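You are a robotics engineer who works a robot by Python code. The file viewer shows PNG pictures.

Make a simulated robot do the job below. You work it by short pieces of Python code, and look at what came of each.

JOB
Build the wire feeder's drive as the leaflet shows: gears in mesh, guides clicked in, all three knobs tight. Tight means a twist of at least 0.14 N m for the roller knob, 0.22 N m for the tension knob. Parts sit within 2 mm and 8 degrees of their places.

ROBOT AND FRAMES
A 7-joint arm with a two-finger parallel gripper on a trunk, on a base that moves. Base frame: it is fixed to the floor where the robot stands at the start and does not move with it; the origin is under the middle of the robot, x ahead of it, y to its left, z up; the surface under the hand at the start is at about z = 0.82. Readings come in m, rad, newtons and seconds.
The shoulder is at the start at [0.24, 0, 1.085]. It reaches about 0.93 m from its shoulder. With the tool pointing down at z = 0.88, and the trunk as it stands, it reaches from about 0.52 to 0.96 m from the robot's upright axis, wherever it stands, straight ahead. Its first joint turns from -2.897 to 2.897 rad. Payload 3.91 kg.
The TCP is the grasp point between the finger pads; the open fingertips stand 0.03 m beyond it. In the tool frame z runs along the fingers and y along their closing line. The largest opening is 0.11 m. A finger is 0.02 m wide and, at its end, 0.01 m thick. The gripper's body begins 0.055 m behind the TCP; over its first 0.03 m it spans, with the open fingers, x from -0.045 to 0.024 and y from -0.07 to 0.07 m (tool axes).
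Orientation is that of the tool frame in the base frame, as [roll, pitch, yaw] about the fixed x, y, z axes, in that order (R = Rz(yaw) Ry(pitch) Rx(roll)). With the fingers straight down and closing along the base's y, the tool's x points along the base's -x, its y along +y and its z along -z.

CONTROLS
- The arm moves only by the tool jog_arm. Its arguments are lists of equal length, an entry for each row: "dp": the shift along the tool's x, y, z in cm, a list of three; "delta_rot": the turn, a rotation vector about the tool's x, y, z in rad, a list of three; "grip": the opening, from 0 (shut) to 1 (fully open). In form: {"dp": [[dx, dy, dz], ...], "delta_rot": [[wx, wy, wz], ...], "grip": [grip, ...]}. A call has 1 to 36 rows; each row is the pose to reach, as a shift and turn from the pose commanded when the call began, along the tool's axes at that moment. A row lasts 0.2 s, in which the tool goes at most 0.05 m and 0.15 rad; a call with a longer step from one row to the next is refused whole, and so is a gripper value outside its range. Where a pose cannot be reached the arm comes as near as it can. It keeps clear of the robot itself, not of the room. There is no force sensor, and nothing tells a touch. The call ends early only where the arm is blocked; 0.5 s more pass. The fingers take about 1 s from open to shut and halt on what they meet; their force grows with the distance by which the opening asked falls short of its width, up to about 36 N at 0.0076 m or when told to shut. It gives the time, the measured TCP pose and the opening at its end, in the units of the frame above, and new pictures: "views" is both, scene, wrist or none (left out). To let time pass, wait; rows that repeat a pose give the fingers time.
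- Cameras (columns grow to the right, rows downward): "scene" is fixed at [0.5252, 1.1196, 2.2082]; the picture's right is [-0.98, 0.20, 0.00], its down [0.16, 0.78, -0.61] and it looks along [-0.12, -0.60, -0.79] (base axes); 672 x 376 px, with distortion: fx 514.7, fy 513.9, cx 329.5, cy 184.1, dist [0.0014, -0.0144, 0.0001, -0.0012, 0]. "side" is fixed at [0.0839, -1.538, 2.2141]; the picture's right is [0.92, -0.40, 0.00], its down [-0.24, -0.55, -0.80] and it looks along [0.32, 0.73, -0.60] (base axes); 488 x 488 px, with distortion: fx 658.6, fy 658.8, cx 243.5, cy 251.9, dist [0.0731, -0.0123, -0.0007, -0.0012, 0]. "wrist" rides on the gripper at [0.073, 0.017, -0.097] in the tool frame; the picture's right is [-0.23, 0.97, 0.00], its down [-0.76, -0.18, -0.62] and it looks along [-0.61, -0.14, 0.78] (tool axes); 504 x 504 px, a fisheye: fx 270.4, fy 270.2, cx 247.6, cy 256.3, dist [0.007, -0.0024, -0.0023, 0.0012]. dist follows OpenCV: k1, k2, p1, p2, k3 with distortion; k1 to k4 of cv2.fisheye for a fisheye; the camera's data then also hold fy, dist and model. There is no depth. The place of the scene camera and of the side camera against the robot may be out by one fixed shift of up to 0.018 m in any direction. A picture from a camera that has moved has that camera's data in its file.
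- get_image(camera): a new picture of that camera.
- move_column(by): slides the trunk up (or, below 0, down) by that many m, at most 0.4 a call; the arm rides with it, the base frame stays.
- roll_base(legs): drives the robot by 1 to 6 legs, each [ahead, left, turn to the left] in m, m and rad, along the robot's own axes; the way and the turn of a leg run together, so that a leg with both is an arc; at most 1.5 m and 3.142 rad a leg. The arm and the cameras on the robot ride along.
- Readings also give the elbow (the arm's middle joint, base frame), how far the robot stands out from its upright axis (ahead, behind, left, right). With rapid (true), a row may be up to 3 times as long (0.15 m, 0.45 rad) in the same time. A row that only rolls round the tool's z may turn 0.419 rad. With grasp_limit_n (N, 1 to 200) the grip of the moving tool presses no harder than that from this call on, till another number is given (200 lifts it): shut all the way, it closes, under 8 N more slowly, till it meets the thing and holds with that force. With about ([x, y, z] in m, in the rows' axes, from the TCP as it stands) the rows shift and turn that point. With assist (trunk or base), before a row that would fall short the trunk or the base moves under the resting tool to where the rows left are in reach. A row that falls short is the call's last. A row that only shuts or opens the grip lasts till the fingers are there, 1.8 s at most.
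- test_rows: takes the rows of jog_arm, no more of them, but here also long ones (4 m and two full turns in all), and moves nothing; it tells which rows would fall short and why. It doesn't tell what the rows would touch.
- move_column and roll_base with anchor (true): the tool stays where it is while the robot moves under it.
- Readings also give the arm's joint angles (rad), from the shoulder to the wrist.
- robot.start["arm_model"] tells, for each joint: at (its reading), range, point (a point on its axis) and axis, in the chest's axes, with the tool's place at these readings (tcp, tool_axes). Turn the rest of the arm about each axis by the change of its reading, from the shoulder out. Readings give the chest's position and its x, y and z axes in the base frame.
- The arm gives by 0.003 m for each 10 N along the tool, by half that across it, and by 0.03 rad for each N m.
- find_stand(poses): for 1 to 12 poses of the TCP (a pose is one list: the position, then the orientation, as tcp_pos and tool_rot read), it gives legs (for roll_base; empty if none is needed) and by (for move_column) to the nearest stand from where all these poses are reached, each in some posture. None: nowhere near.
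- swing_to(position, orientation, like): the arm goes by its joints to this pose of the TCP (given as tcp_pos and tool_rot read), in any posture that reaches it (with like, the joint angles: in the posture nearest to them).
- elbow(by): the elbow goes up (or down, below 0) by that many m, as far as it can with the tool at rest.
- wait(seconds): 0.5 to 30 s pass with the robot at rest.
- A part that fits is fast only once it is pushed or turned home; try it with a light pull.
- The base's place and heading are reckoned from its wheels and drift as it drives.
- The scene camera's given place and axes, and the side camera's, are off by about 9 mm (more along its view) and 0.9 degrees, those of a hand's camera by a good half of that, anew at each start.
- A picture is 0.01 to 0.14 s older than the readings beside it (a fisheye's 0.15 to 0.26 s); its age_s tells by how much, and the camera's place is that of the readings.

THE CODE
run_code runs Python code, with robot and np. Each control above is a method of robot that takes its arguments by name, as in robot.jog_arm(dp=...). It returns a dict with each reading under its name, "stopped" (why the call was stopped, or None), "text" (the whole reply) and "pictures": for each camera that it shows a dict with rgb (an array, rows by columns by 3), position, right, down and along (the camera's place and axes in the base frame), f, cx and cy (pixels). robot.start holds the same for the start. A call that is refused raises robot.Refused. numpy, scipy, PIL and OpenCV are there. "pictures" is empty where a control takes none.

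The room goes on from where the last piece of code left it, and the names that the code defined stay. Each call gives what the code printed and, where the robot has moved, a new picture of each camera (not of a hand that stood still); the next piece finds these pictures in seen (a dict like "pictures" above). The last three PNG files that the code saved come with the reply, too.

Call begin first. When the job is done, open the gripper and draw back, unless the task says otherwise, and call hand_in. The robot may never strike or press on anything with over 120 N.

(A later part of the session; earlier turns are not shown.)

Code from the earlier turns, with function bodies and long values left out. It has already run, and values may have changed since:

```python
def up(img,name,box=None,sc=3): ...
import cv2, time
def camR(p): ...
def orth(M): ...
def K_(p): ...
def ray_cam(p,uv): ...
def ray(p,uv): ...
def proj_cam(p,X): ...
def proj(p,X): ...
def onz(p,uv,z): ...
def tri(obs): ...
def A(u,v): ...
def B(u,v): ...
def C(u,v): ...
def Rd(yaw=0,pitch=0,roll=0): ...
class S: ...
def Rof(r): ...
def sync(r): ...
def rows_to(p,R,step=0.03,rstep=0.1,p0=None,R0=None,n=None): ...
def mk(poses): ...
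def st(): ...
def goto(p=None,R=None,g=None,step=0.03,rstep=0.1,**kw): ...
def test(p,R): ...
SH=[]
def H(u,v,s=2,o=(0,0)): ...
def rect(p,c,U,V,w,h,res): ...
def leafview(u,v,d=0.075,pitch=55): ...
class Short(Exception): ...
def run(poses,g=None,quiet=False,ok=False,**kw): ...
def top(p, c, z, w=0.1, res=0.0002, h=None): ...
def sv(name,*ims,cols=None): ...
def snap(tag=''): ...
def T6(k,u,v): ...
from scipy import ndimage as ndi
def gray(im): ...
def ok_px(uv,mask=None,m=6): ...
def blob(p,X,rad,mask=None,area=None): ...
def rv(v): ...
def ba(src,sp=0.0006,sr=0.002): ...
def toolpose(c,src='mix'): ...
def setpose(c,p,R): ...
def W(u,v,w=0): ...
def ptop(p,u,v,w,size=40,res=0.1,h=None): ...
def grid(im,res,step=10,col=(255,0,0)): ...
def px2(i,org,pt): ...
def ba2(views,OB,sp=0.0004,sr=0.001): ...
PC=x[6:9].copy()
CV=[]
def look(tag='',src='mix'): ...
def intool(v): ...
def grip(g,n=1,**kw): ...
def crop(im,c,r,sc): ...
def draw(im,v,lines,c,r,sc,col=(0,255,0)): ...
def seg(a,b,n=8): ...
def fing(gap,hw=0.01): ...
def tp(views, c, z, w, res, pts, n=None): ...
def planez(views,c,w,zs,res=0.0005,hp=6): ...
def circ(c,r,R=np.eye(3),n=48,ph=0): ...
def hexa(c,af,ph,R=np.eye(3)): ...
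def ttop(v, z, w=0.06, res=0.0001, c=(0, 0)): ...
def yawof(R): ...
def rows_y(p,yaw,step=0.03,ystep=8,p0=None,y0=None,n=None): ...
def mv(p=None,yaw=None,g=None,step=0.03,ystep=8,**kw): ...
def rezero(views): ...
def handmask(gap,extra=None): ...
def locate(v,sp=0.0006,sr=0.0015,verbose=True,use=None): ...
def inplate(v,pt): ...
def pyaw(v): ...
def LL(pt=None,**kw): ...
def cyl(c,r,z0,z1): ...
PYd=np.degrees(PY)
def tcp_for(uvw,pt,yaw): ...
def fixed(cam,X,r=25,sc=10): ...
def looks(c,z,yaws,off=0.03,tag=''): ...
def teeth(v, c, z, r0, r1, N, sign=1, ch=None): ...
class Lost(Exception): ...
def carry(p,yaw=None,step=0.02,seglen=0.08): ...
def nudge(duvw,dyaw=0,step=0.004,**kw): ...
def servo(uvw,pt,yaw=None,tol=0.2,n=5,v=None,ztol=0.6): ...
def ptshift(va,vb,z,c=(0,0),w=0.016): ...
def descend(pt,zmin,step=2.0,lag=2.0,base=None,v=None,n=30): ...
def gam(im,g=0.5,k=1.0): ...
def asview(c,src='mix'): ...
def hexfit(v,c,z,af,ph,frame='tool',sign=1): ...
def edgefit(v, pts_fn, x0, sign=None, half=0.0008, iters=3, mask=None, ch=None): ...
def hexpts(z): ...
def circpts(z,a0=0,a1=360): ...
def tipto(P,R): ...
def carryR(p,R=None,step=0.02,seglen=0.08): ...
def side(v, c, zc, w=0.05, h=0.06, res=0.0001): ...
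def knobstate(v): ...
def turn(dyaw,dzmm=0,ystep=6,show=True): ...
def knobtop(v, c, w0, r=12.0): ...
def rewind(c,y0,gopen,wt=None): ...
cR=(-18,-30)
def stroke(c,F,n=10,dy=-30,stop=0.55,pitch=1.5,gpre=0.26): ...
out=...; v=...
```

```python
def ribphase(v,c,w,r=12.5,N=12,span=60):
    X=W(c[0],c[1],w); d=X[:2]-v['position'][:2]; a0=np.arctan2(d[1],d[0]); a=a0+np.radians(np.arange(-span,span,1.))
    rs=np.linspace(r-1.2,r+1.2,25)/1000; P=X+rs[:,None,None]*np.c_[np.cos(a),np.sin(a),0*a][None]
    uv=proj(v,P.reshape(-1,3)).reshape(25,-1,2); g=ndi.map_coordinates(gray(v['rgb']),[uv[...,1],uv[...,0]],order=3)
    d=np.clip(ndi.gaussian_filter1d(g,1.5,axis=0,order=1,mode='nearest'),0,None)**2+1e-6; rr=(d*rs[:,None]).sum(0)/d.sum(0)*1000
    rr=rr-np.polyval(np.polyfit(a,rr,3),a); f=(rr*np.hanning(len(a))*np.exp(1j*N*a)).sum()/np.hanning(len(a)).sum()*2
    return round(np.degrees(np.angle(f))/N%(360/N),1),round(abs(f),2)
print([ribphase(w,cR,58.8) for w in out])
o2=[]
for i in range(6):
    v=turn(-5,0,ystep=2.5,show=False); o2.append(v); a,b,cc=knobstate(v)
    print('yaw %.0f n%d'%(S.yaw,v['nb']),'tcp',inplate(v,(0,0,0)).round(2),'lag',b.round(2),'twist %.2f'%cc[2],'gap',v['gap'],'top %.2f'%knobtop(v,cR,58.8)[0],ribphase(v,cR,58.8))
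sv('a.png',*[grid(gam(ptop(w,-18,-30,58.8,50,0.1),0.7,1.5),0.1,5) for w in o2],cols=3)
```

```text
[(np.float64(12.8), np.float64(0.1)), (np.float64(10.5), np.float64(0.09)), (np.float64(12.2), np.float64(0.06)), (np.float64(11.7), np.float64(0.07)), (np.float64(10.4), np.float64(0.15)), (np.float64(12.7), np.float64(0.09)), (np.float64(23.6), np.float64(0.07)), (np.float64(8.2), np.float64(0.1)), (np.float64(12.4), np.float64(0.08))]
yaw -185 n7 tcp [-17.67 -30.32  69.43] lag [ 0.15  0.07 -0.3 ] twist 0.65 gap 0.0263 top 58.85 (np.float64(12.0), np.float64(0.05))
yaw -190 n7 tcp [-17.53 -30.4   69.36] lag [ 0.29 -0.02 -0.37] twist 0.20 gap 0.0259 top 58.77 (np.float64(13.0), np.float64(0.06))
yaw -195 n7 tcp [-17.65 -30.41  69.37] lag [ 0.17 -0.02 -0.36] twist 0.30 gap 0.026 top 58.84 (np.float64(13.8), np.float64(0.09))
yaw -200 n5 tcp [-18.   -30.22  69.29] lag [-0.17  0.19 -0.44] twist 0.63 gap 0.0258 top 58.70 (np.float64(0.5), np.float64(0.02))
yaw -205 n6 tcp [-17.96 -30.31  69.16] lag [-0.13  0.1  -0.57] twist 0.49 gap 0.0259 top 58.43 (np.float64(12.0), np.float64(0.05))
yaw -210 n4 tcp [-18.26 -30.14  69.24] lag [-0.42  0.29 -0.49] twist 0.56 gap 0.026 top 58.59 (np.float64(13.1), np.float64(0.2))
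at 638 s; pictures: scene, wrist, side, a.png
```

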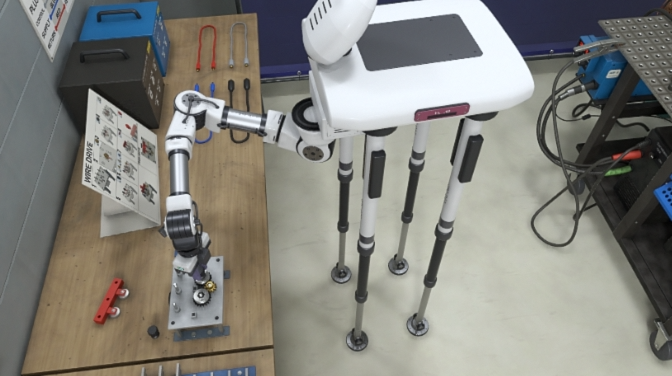

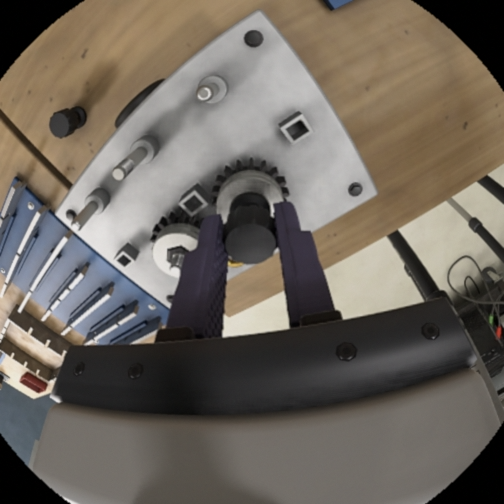

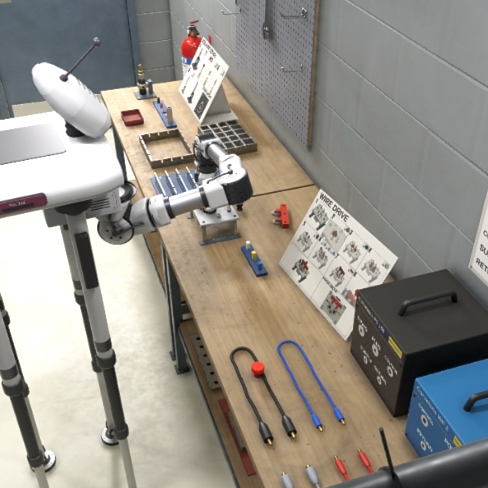

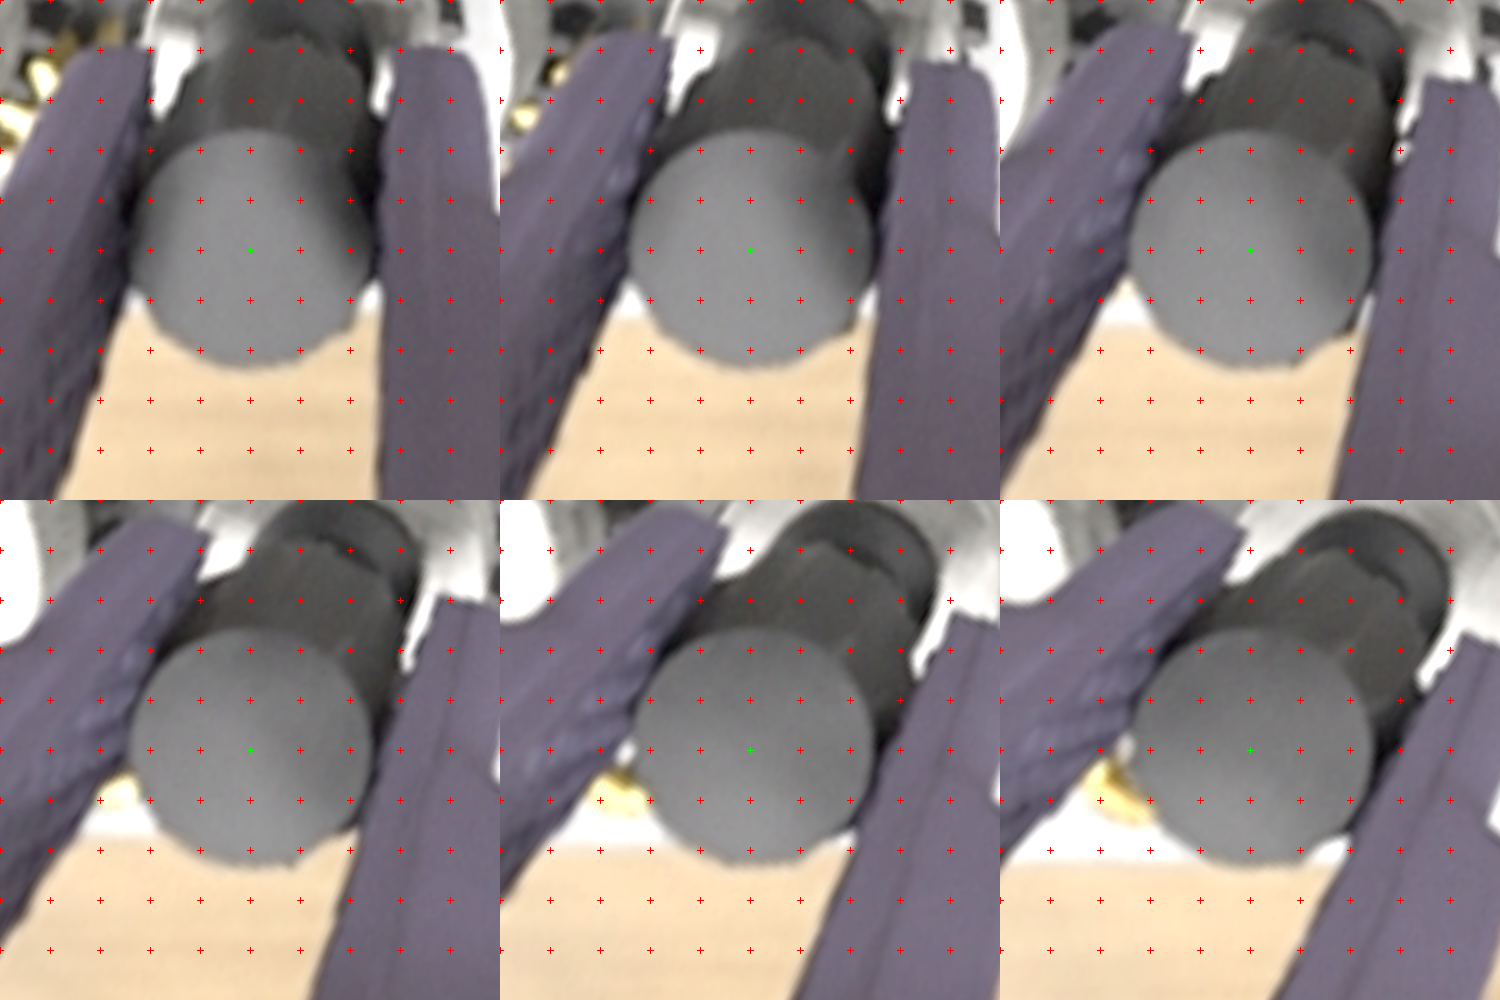

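```python
grip(0.0,quiet=True,grasp_limit_n=24); robot.wait(seconds=0.5)
for i in range(5):
    v=turn(-5,0,ystep=2.5,show=False); a,b,cc=knobstate(v)
    print('yaw %.0f n%d'%(S.yaw,v['nb']),'tcp',inplate(v,(0,0,0)).round(2),'lag',b.round(2),'twist %.2f'%cc[2],'gap',v['gap'],'top %.2f'%knobtop(v,cR,58.8)[0],ribphase(v,cR,58.8))
grip(0.31,quiet=True); v=locate(look(src='meas'),verbose=False); print('open twist',knobstate(v)[2],ribphase(v,cR,58.8))
nudge((0,0,50),step=0.012); S.held=None
mv(None,30,g=1.0,ystep=20,quiet=True,grasp_limit_n=200)
Rs=Rd(40,45)
goto(W(-75,-70,115),Rs,quiet=True)
goto(W(-70,-65,65),Rs,step=0.015); vs=LL()
def wside(v,u,vv,wc,w=0.05,h=0.06,res=0.0001): 
    X=W(u,vv,wc); return side(v,X,X[2],w,h,res)
sv('a.png',grid(gam(wside(vs,-18,-30,30,0.06,0.07),0.7,1.5),0.1,5),grid(gam(wside(vs,-18,30,30,0.06,0.07),0.7,1.5),0.1,5))
```

```text
yaw -215 n5 tcp [-18.28 -30.    69.16] lag [-0.43  0.43 -0.57] twist 0.39 gap 0.0261 top 58.51 (np.float64(12.9), np.float64(0.17))
yaw -220 n4 tcp [-17.64 -30.43  69.2 ] lag [ 0.17 -0.04 -0.54] twist 0.14 gap 0.0259 top 58.59 (np.float64(18.1), np.float64(0.25))
yaw -225 n4 tcp [-17.59 -30.53  69.22] lag [ 0.22 -0.14 -0.52] twist 0.43 gap 0.0257 top 58.60 (np.float64(28.0), np.float64(0.15))
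yaw -230 n4 tcp [-17.9  -30.44  69.19] lag [-0.08 -0.03 -0.54] twist 0.52 gap 0.0256 top 58.73 (np.float64(13.2), np.float64(0.12))
yaw -235 n3 tcp [-18.06 -30.07  69.37] lag [-0.22  0.35 -0.36] twist 0.51 gap 0.0258 top 59.30 (np.float64(4.2), np.float64(0.11))
open twist [ 0.0371 -0.1666 -0.1007] (np.float64(7.3), np.float64(0.17))
STOPPED None time: 653.2
tcp_pos: [0.6877, 0.3129, 1.0246]
tool_rot: [3.132, 0.696, -2.467]
finger_gap: 0.1098
joint angles: [0.702, 1.62, -1.384, 2.557, -2.037, 1.37, -1.908]
elbow: [0.6578, -0.1244, 1.1564]
out of reach, approached as far as the arm can: row 9 (row 9: joint 4 at its end (1 is at the shoulder); short by 0.009 m and 0.087 rad)
joints allow a turn about the tool's z of: [5.236, -1.222]
trunk travel left (down, up): [-0.647, 0.036]
robot x, y, heading: [0.1165, 0.0852, -0.003]
stands out: [0.629, 0.34, 0.34, 0.34]
chest position: [0.2605, 0.082, 1.1293]
chest axes: [[1.0, 0.0005, -0.0001], [-0.0005, 1.0, 0.0], [0.0001, 0.0, 1.0]]
Traceback (most recent call last):
  File "code73", line 10, in <module>
    goto(W(-75,-70,115),Rs,quiet=True)
    ~~~~^^^^^^^^^^^^^^^^^^^^^^^^^^^^^^
  File "code3", line 36, in goto
    return run(rows_to(p,R,step,rstep),g,**kw)
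  File "code9", line 12, in run
    raise Short()
Short
at 653 s; pictures: scene, wrist, side
```

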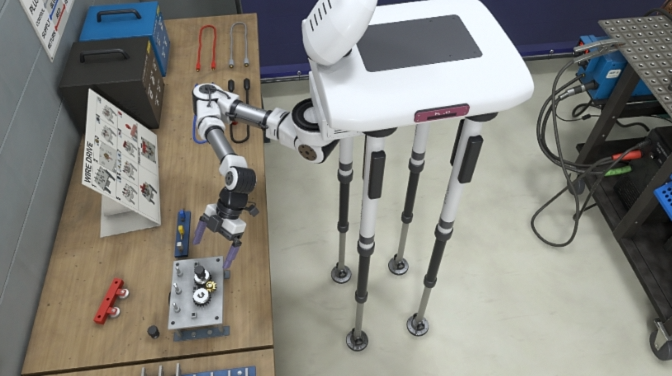

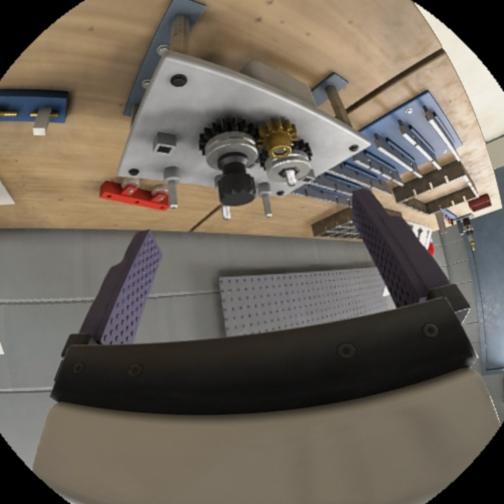

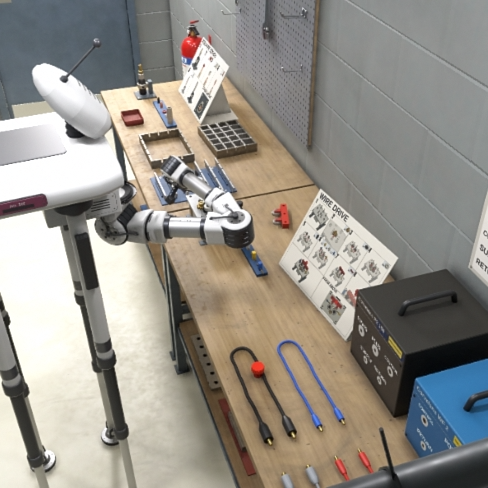

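```python
def wside(v,u,vv,wc,w=0.05,h=0.06,res=0.0001): 
    X=W(u,vv,wc); return side(v,X,X[2],w,h,res)
vs=LL()
sv('a.png',grid(gam(wside(vs,-18,-30,30,0.06,0.08),0.7,1.5),0.1,5),grid(gam(wside(vs,-18,30,30,0.06,0.08),0.7,1.5),0.1,5))
LV_=[locate(asview(c,'meas'),verbose=False) for c in SH[-8:-1]]
def spokes(im,res,r0,r1,ph,N=12):
    im=im.copy(); h,w=im.shape[:2]
    for k in range(N):
        a=np.radians(ph+360/N*k-PYd); d=np.array([-np.sin(a),-np.cos(a)])
        cv2.line(im,tuple(np.round((np.array([w/2,h/2])+d*r0/res)).astype(int)),tuple(np.round((np.array([w/2,h/2])+d*r1/res)).astype(int)),(255,0,0),1,cv2.LINE_AA)
    return im
sv('b.png',*[spokes(gam(ptop(w,-18,-30,56.5,40,0.09),0.7,1.8),0.09,14.5,18,12.5) for w in LV_],cols=4)
```

```text
loc [0, 1, 2, 3, 4, 6] res px 0.2 true-cmd [-0.47  0.   -0.13] [-0.08  0.09 -0.01]
at 654 s; pictures: scene, wrist, side, a.png, b.png
```

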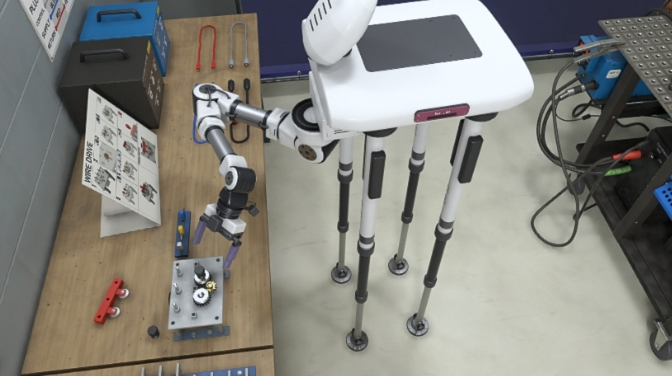

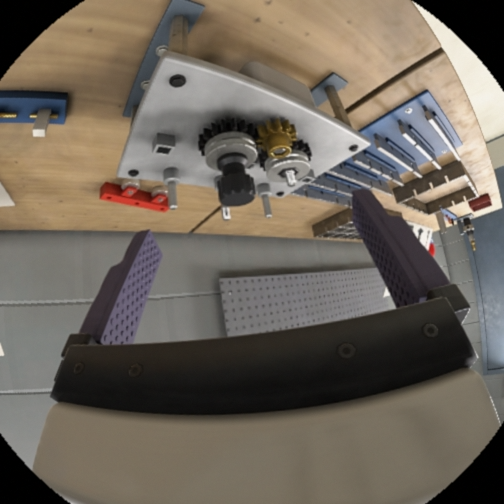

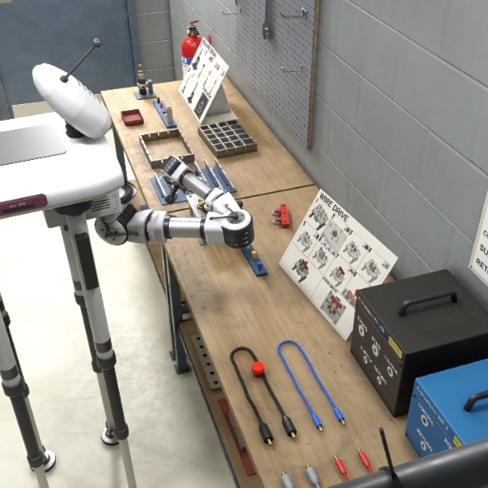

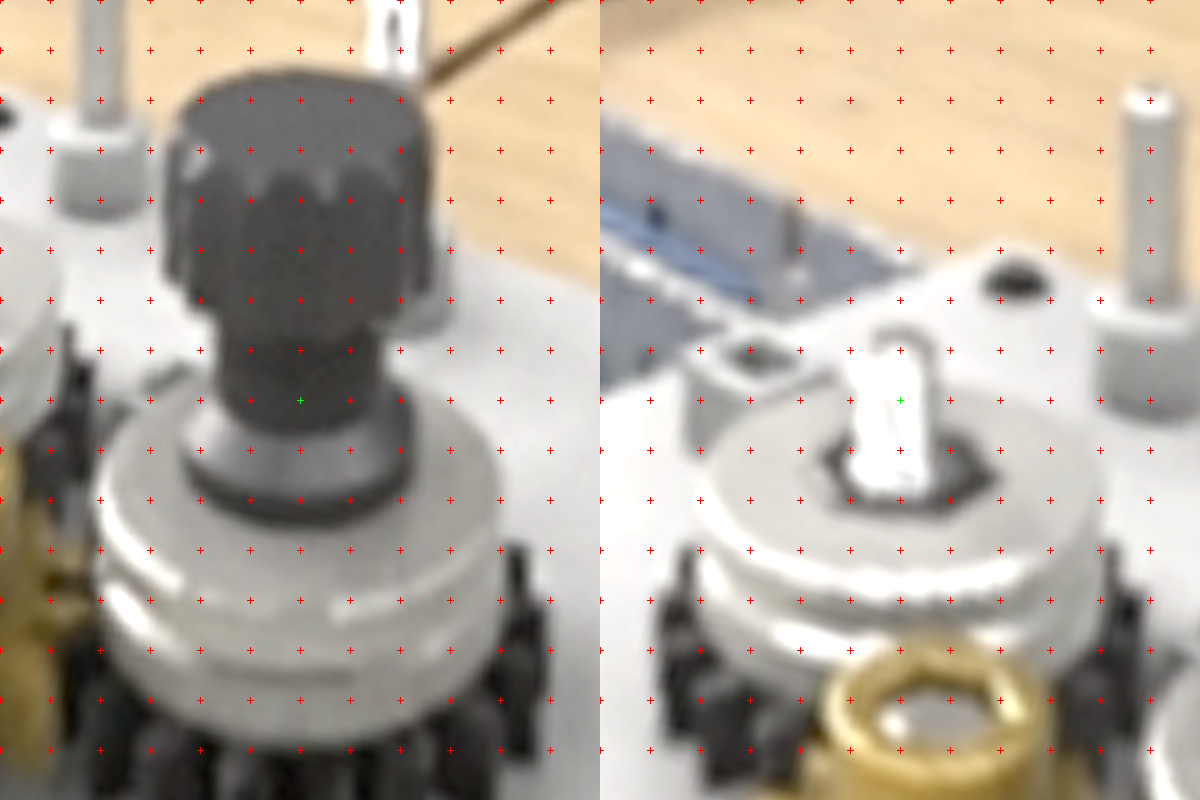

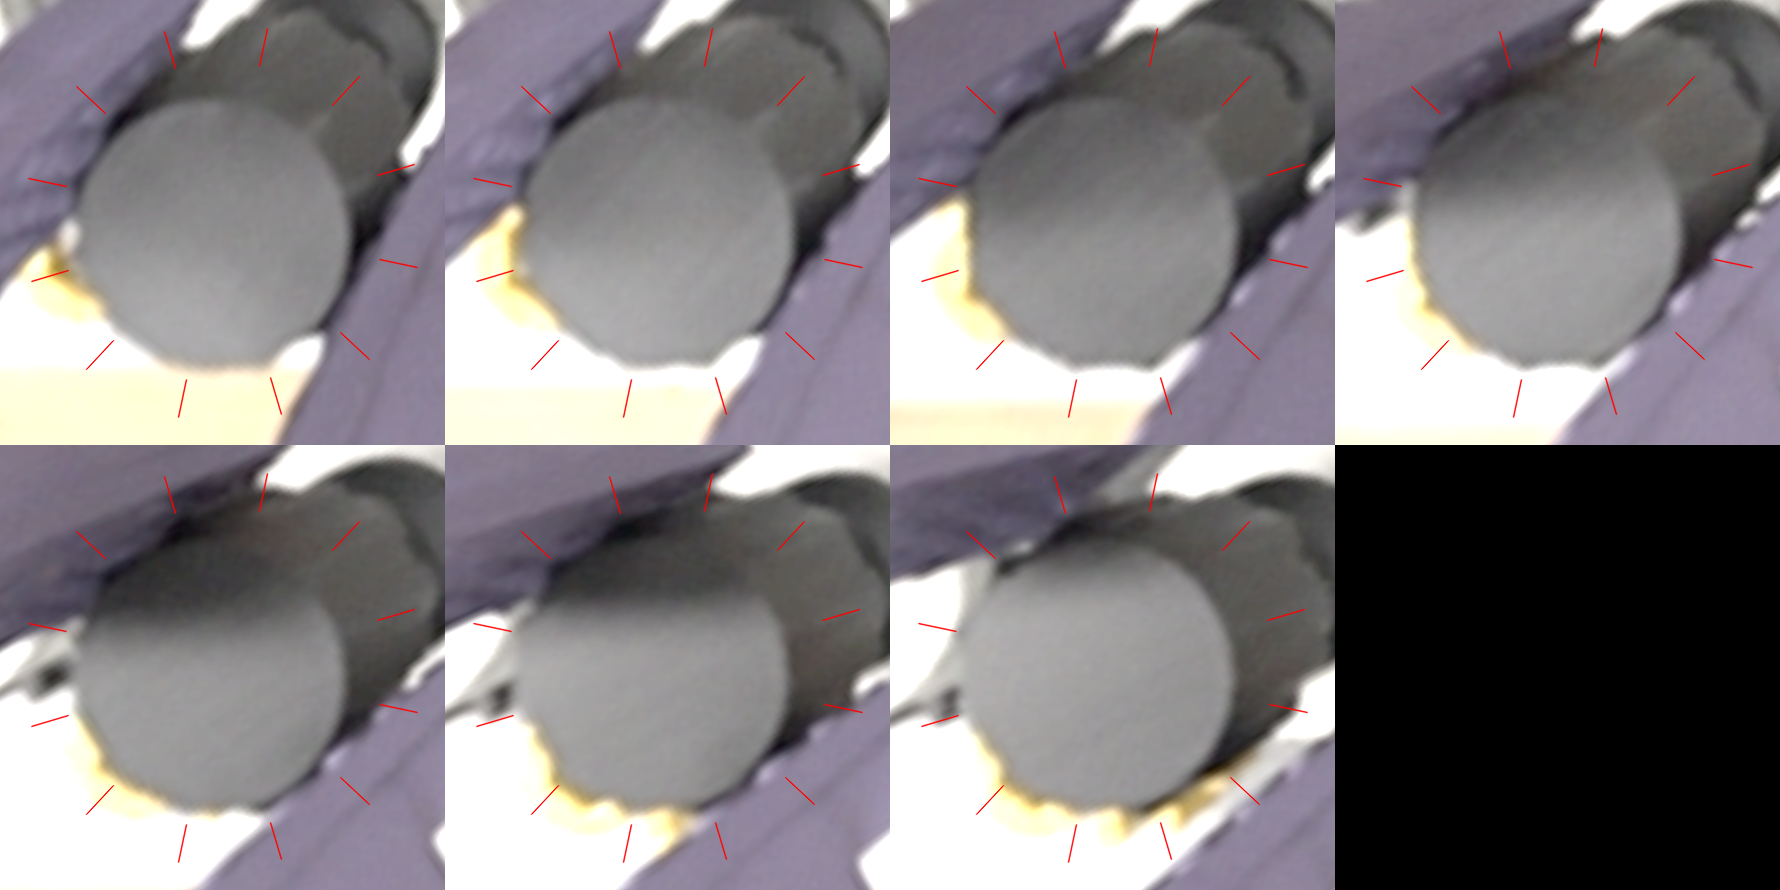

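```python
def ovl(v,u,vv,wc,circs,w=0.04,h=0.05,res=0.00008,g=1.3):
    X=W(u,vv,wc); im=gam(side(v,X,X[2],w,h,res),g,1.0).copy()
    d=np.array([X[0],X[1],0])-v['position']*[1,1,0]; d/=np.linalg.norm(d); U=np.cross(d,[0,0,1.])
    for (r,ww,col) in circs:
        P=circ(W(u,vv,ww),r/1000); D_=P-v['position']; t=((X-v['position'])@d)/(D_@d); Q=v['position']+D_*t[:,None]-X
        pts=np.c_[(Q@U+w/2)/res,(-Q[:,2]+h/2)/res]
        cv2.polylines(im,[np.round(pts*16).astype(np.int32)],True,col,1,cv2.LINE_AA,4)
    return im
Rr,Gg,Bb=(255,0,0),(0,200,0),(0,80,255)
cs=[(5,24,Rr),(4,36,Gg),(9,2,Bb)]
sv('a.png',*[ovl(w,-18,30,22,cs) for w in (vs,CV[10],CV[14])],*[ovl(w,-18,-30,22,cs) for w in (CV[10],CV[4],CV[12])],cols=3)
sv('b.png',ovl(vs,-18,-30,35,[(11.5,24,Rr),(12,58.5,Gg),(20,22.5,Bb)],0.06,0.07,0.00008,0.7))
```

```text
at 654 s; pictures: a.png, b.png
```

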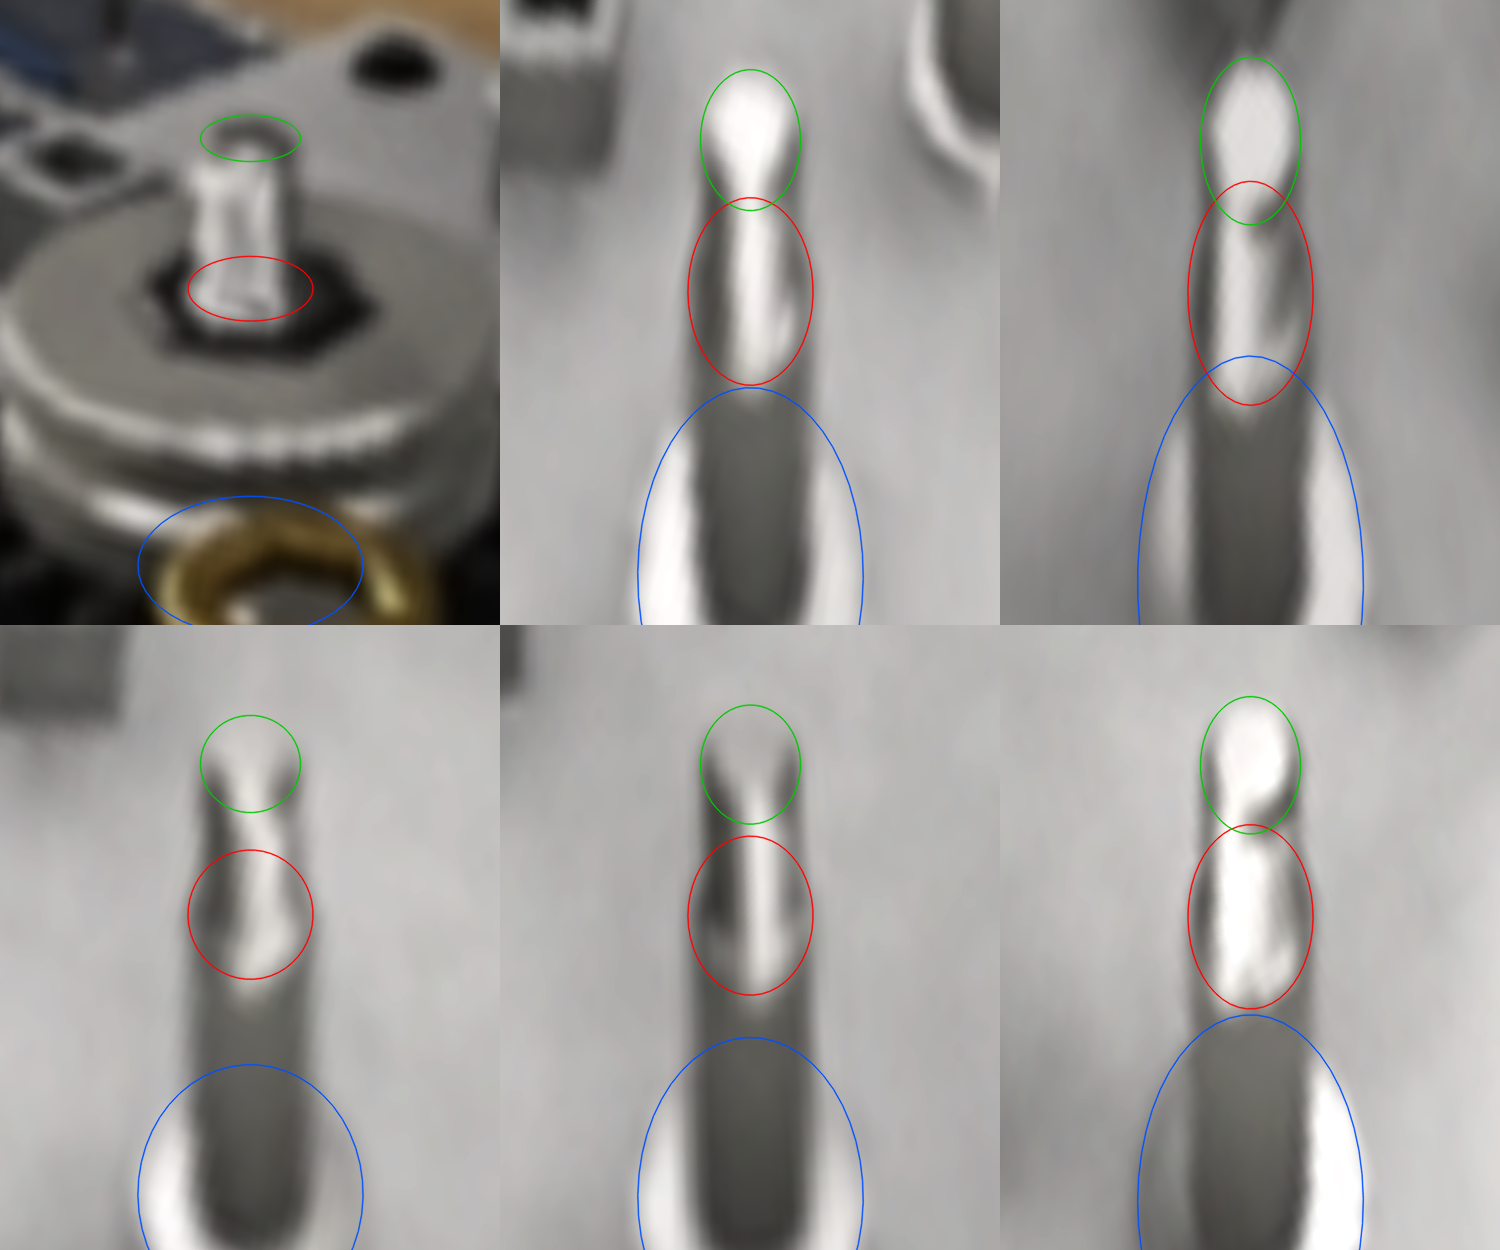

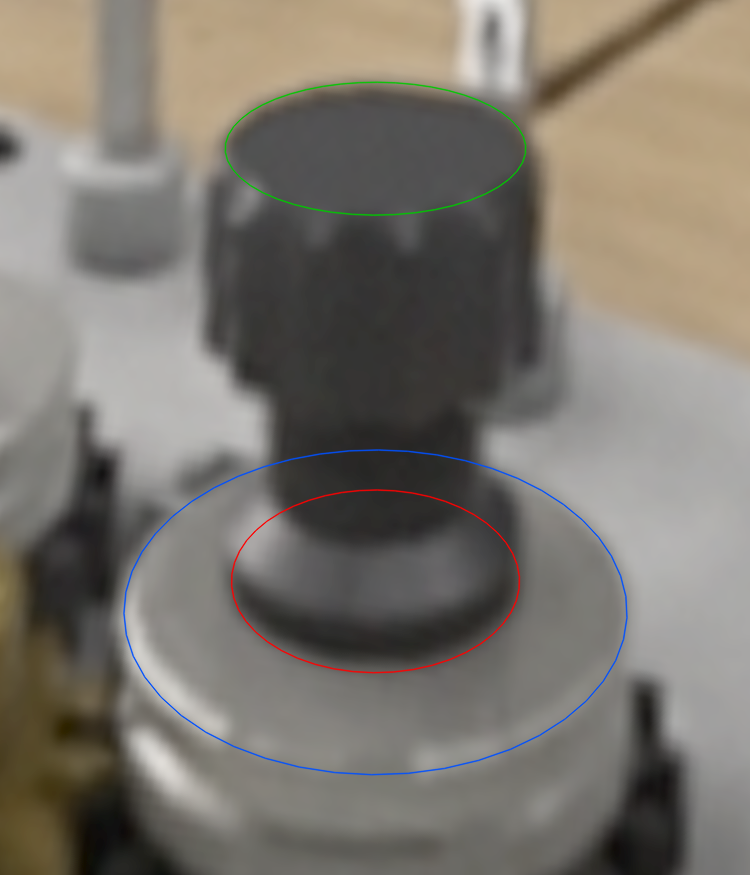

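```python
goto(W(-30,-30,150),Rd(30),quiet=True); S.yaw=30
k2=np.array([0.896,0.436])
mv([0.88,0.44,1.04],-100,quiet=True); VA=[LL()]
mv([0.89,0.44,1.02],-180,quiet=True); VA.append(LL())
mv([0.895,0.437,0.93],-180,quiet=True); VA.append(look())
mv([0.90,0.437,0.93],-150,quiet=True); VA.append(look())
mv([0.90,0.437,0.93],-215,quiet=True); VA.append(look())
sv('b.png',*[grid(gam(top(v,k2,0.8536,0.06,0.00014),0.7,1.6),0.14,5) for v in VA],cols=3)
```

```text
loc [1, 2, 3, 4, 5, 6] res px 0.2 true-cmd [ 0.28  0.28 -0.73] [ 0.23  0.06 -0.13]
  loc [1, 2, 3, 4, 5] res px 0.24 true-cmd [-0.24 -1.88  0.56] [ 0.29 -0.08 -0.2 ]
at 669 s; pictures: scene, wrist, side, b.png
```

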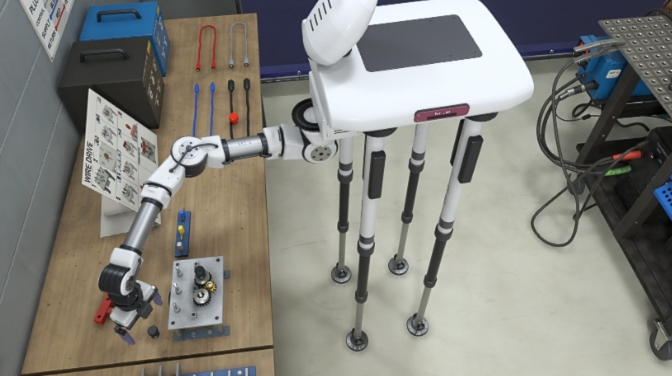

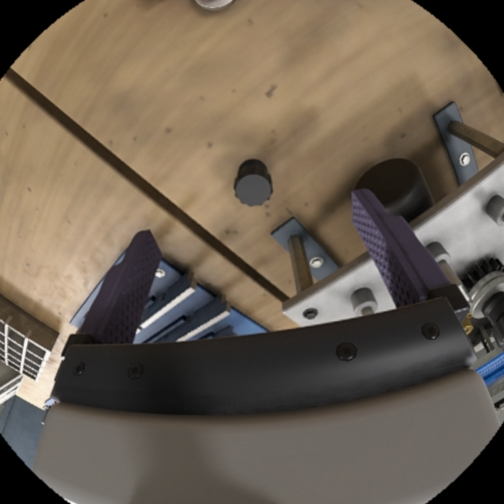

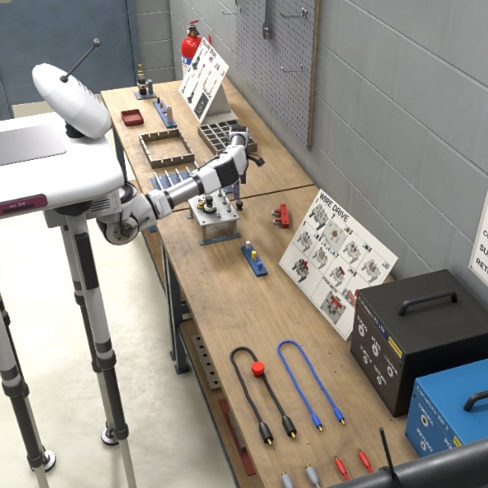

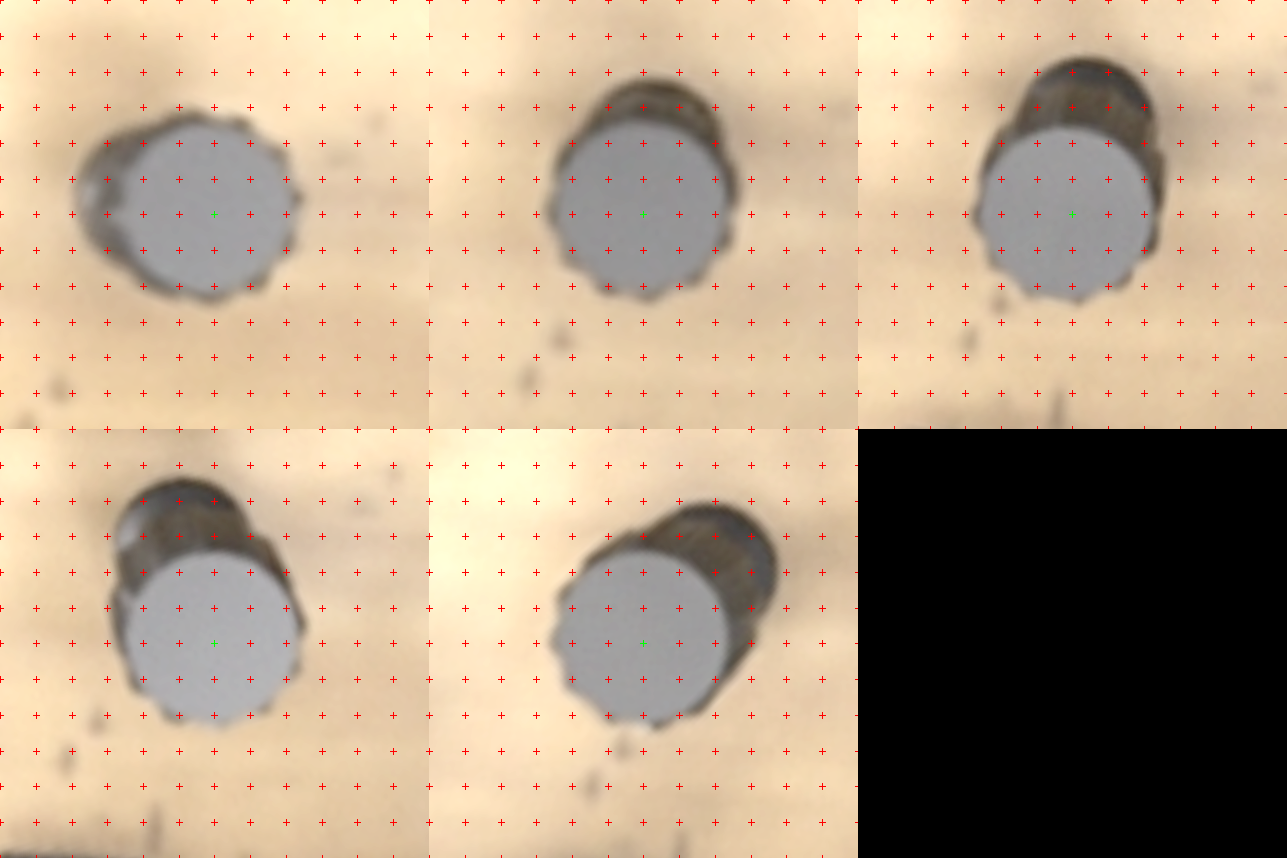

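```python
S.R=rv(np.radians([0.2,0,-0.1]))@S.R
k2=np.array([0.8968,0.4365]); zk=0.8536
mv([k2[0],k2[1],0.91],-188,g=0.36,quiet=True)
mv([k2[0],k2[1],zk+0.011],step=0.008); v=look(); print(v['tp'])
dz=v['tp'][2]-zk
sv('a.png',grid(gam(ttop(v,dz,0.06),0.7,1.5),0.1,5),fixed('scene',[0.87,0.42,0.92],50,6),fixed('side',[0.87,0.42,0.92],50,6))
```

```text
t672 tcp [0.8969 0.4353 0.8647] err mm [ 0.1 -1.2  0.1] deg [-0.24 -0.26  0.09] gap 0.04 q [-0.05  1.66 -1.9   1.13 -1.34  1.32  1.28]
[0.8969 0.4354 0.8647]
at 673 s; pictures: scene, wrist, side, a.png
```

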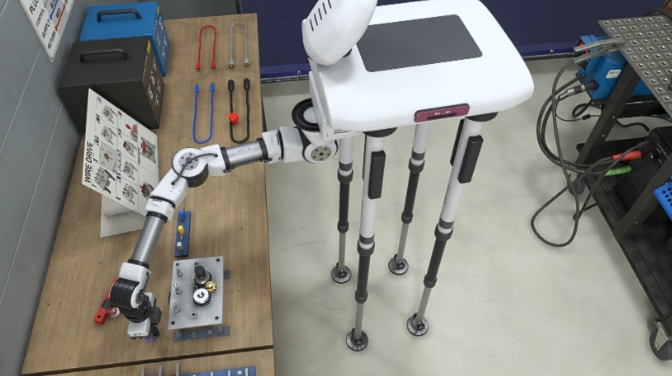

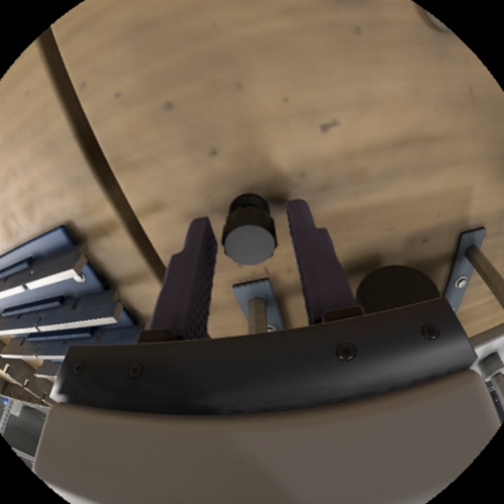

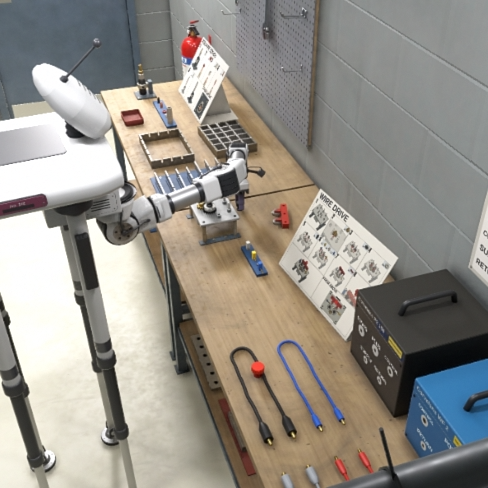

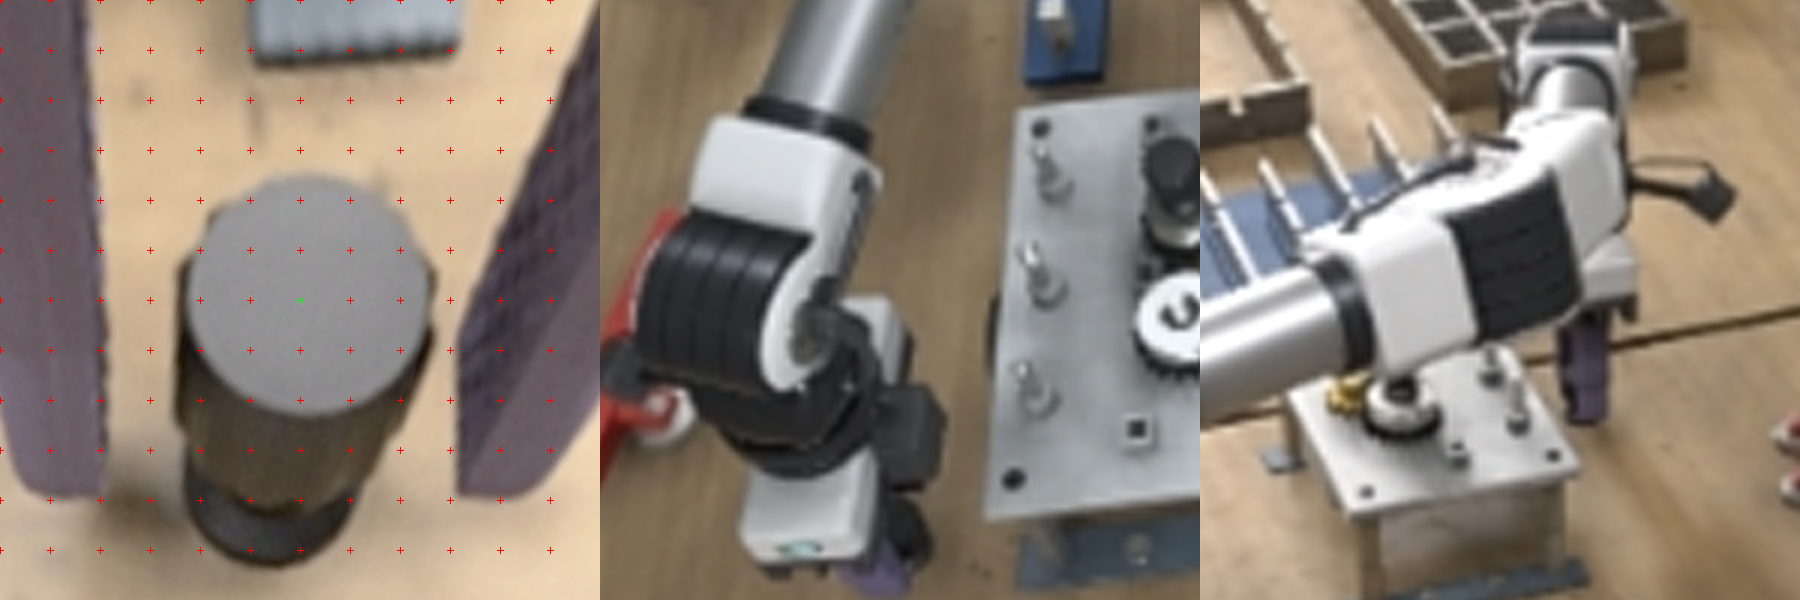

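```python
mv(S.p+S.R@np.array([0,-0.0008,0])); grip(0.26,quiet=True); grip(0.0); v0=look(); dz=v0['tp'][2]-zk; print(dz)
carry(S.p+[0,0,0.02],step=0.005); v1=look()
sv('a.png',grid(gam(ttop(v0,dz,0.05,0.00008),0.7,1.5),0.08,5),grid(gam(ttop(v1,dz+0.032,0.05,0.00008),0.7,1.5),0.08,5))
pt=np.array([-0.6,-0.1,dz*1000+33.05]); S.held=[cyl((0,0),0.014,0.011,0.046)]
carry([0.897,0.437,1.04],step=0.012,seglen=0.04)
carry(tcp_for((-18,30,85),pt,60),60); v=LL(pt)
nudge(np.array([-18,30,52])-inplate(v,pt),step=0.008); v=LL(pt)
nudge(np.array([-18,30,41])-inplate(v,pt)); v=servo((-18,30,39.5),pt,None,tol=0.4,n=4,ztol=1.2)
sv('b.png',crop(v['rgb'],(250,220),120,3),grid(gam(ttop(v,0.0445,0.072),0.8,1.2),0.1,5))
```

```text
t673 tcp [0.8973 0.4362 0.8655] err mm [ 0.4 -1.1  0.9] deg [-0.24 -0.26  0.09] gap 0.04 q [-0.05  1.66 -1.9   1.13 -1.34  1.32  1.28]
t674 tcp [0.8972 0.4363 0.8655] err mm [ 0.3 -1.   0.9] deg [-0.24 -0.26  0.09] gap 0.0257 q [-0.05  1.66 -1.9   1.13 -1.34  1.32  1.28]
0.011553839140401312
t676 tcp [0.8963 0.4367 0.8856] err mm [-0.6 -0.6  1. ] deg [-0.24 -0.26  0.09] gap 0.0257 q [-0.05  1.69 -1.88  1.14 -1.33  1.35  1.28]
t682 tcp [0.8976 0.4364 1.0407] err mm [ 0.6 -0.6  0.7] deg [-0.24 -0.26  0.04] gap 0.0257 q [-0.05  1.89 -1.76  1.08 -1.21  1.56  1.23]
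t689 tcp [0.7455 0.4014 1.04  ] err mm [ 0.2 -0.4  0.9] deg [-0.07 -0.    0.08] gap 0.0257 q [ 0.2   1.72 -1.4   1.76 -1.39  1.71 -2.61]
  loc [0, 1, 3, 5, 6] res px 0.11 true-cmd [-0.37 -0.42  0.41] [-0.15 -0.06 -0.02]
  part at [-18.29  29.44  85.41] yaw 64.50 tilt [ 0.06 -0.15]
  loc [0, 1, 3, 5, 6] res px 0.12 true-cmd [-0.47 -0.94  1.24] [-0.11 -0.06 -0.08]
  part at [-18.06  29.51  52.83] yaw 64.45 tilt [ 0.06 -0.11]
  loc [0, 1, 3, 5, 6] res px 0.16 true-cmd [-0.28 -1.42  0.6 ] [-0.13 -0.04 -0.09]
  part at [-17.78  29.51  40.36] yaw 64.44 tilt [ 0.04 -0.13]
  loc [0, 1, 3, 5, 6] res px 0.11 true-cmd [-0.79 -0.99  0.8 ] [-0.12 -0.07 -0.09]
  part at [-18.52  30.4   39.69] yaw 64.44 tilt [ 0.07 -0.12]
  loc [0, 1, 3, 5, 6] res px 0.09 true-cmd [-1.26 -0.5   1.12] [-0.13 -0.07 -0.08]
  part at [-18.5   30.45  39.82] yaw 64.45 tilt [ 0.07 -0.13]
  loc [0, 1, 3, 5, 6] res px 0.13 true-cmd [-0.4  -1.23  0.81] [-0.13 -0.02 -0.09]
  part at [-17.12  29.33  39.19] yaw 64.44 tilt [ 0.02 -0.13]
  loc [0, 1, 3, 5, 6] res px 0.13 true-cmd [-0.32 -0.83  0.47] [-0.13 -0.01 -0.08]
  part at [-17.96  30.41  39.16] yaw 64.44 tilt [ 0.01 -0.13]
at 697 s; pictures: scene, wrist, side, a.png, b.png
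```

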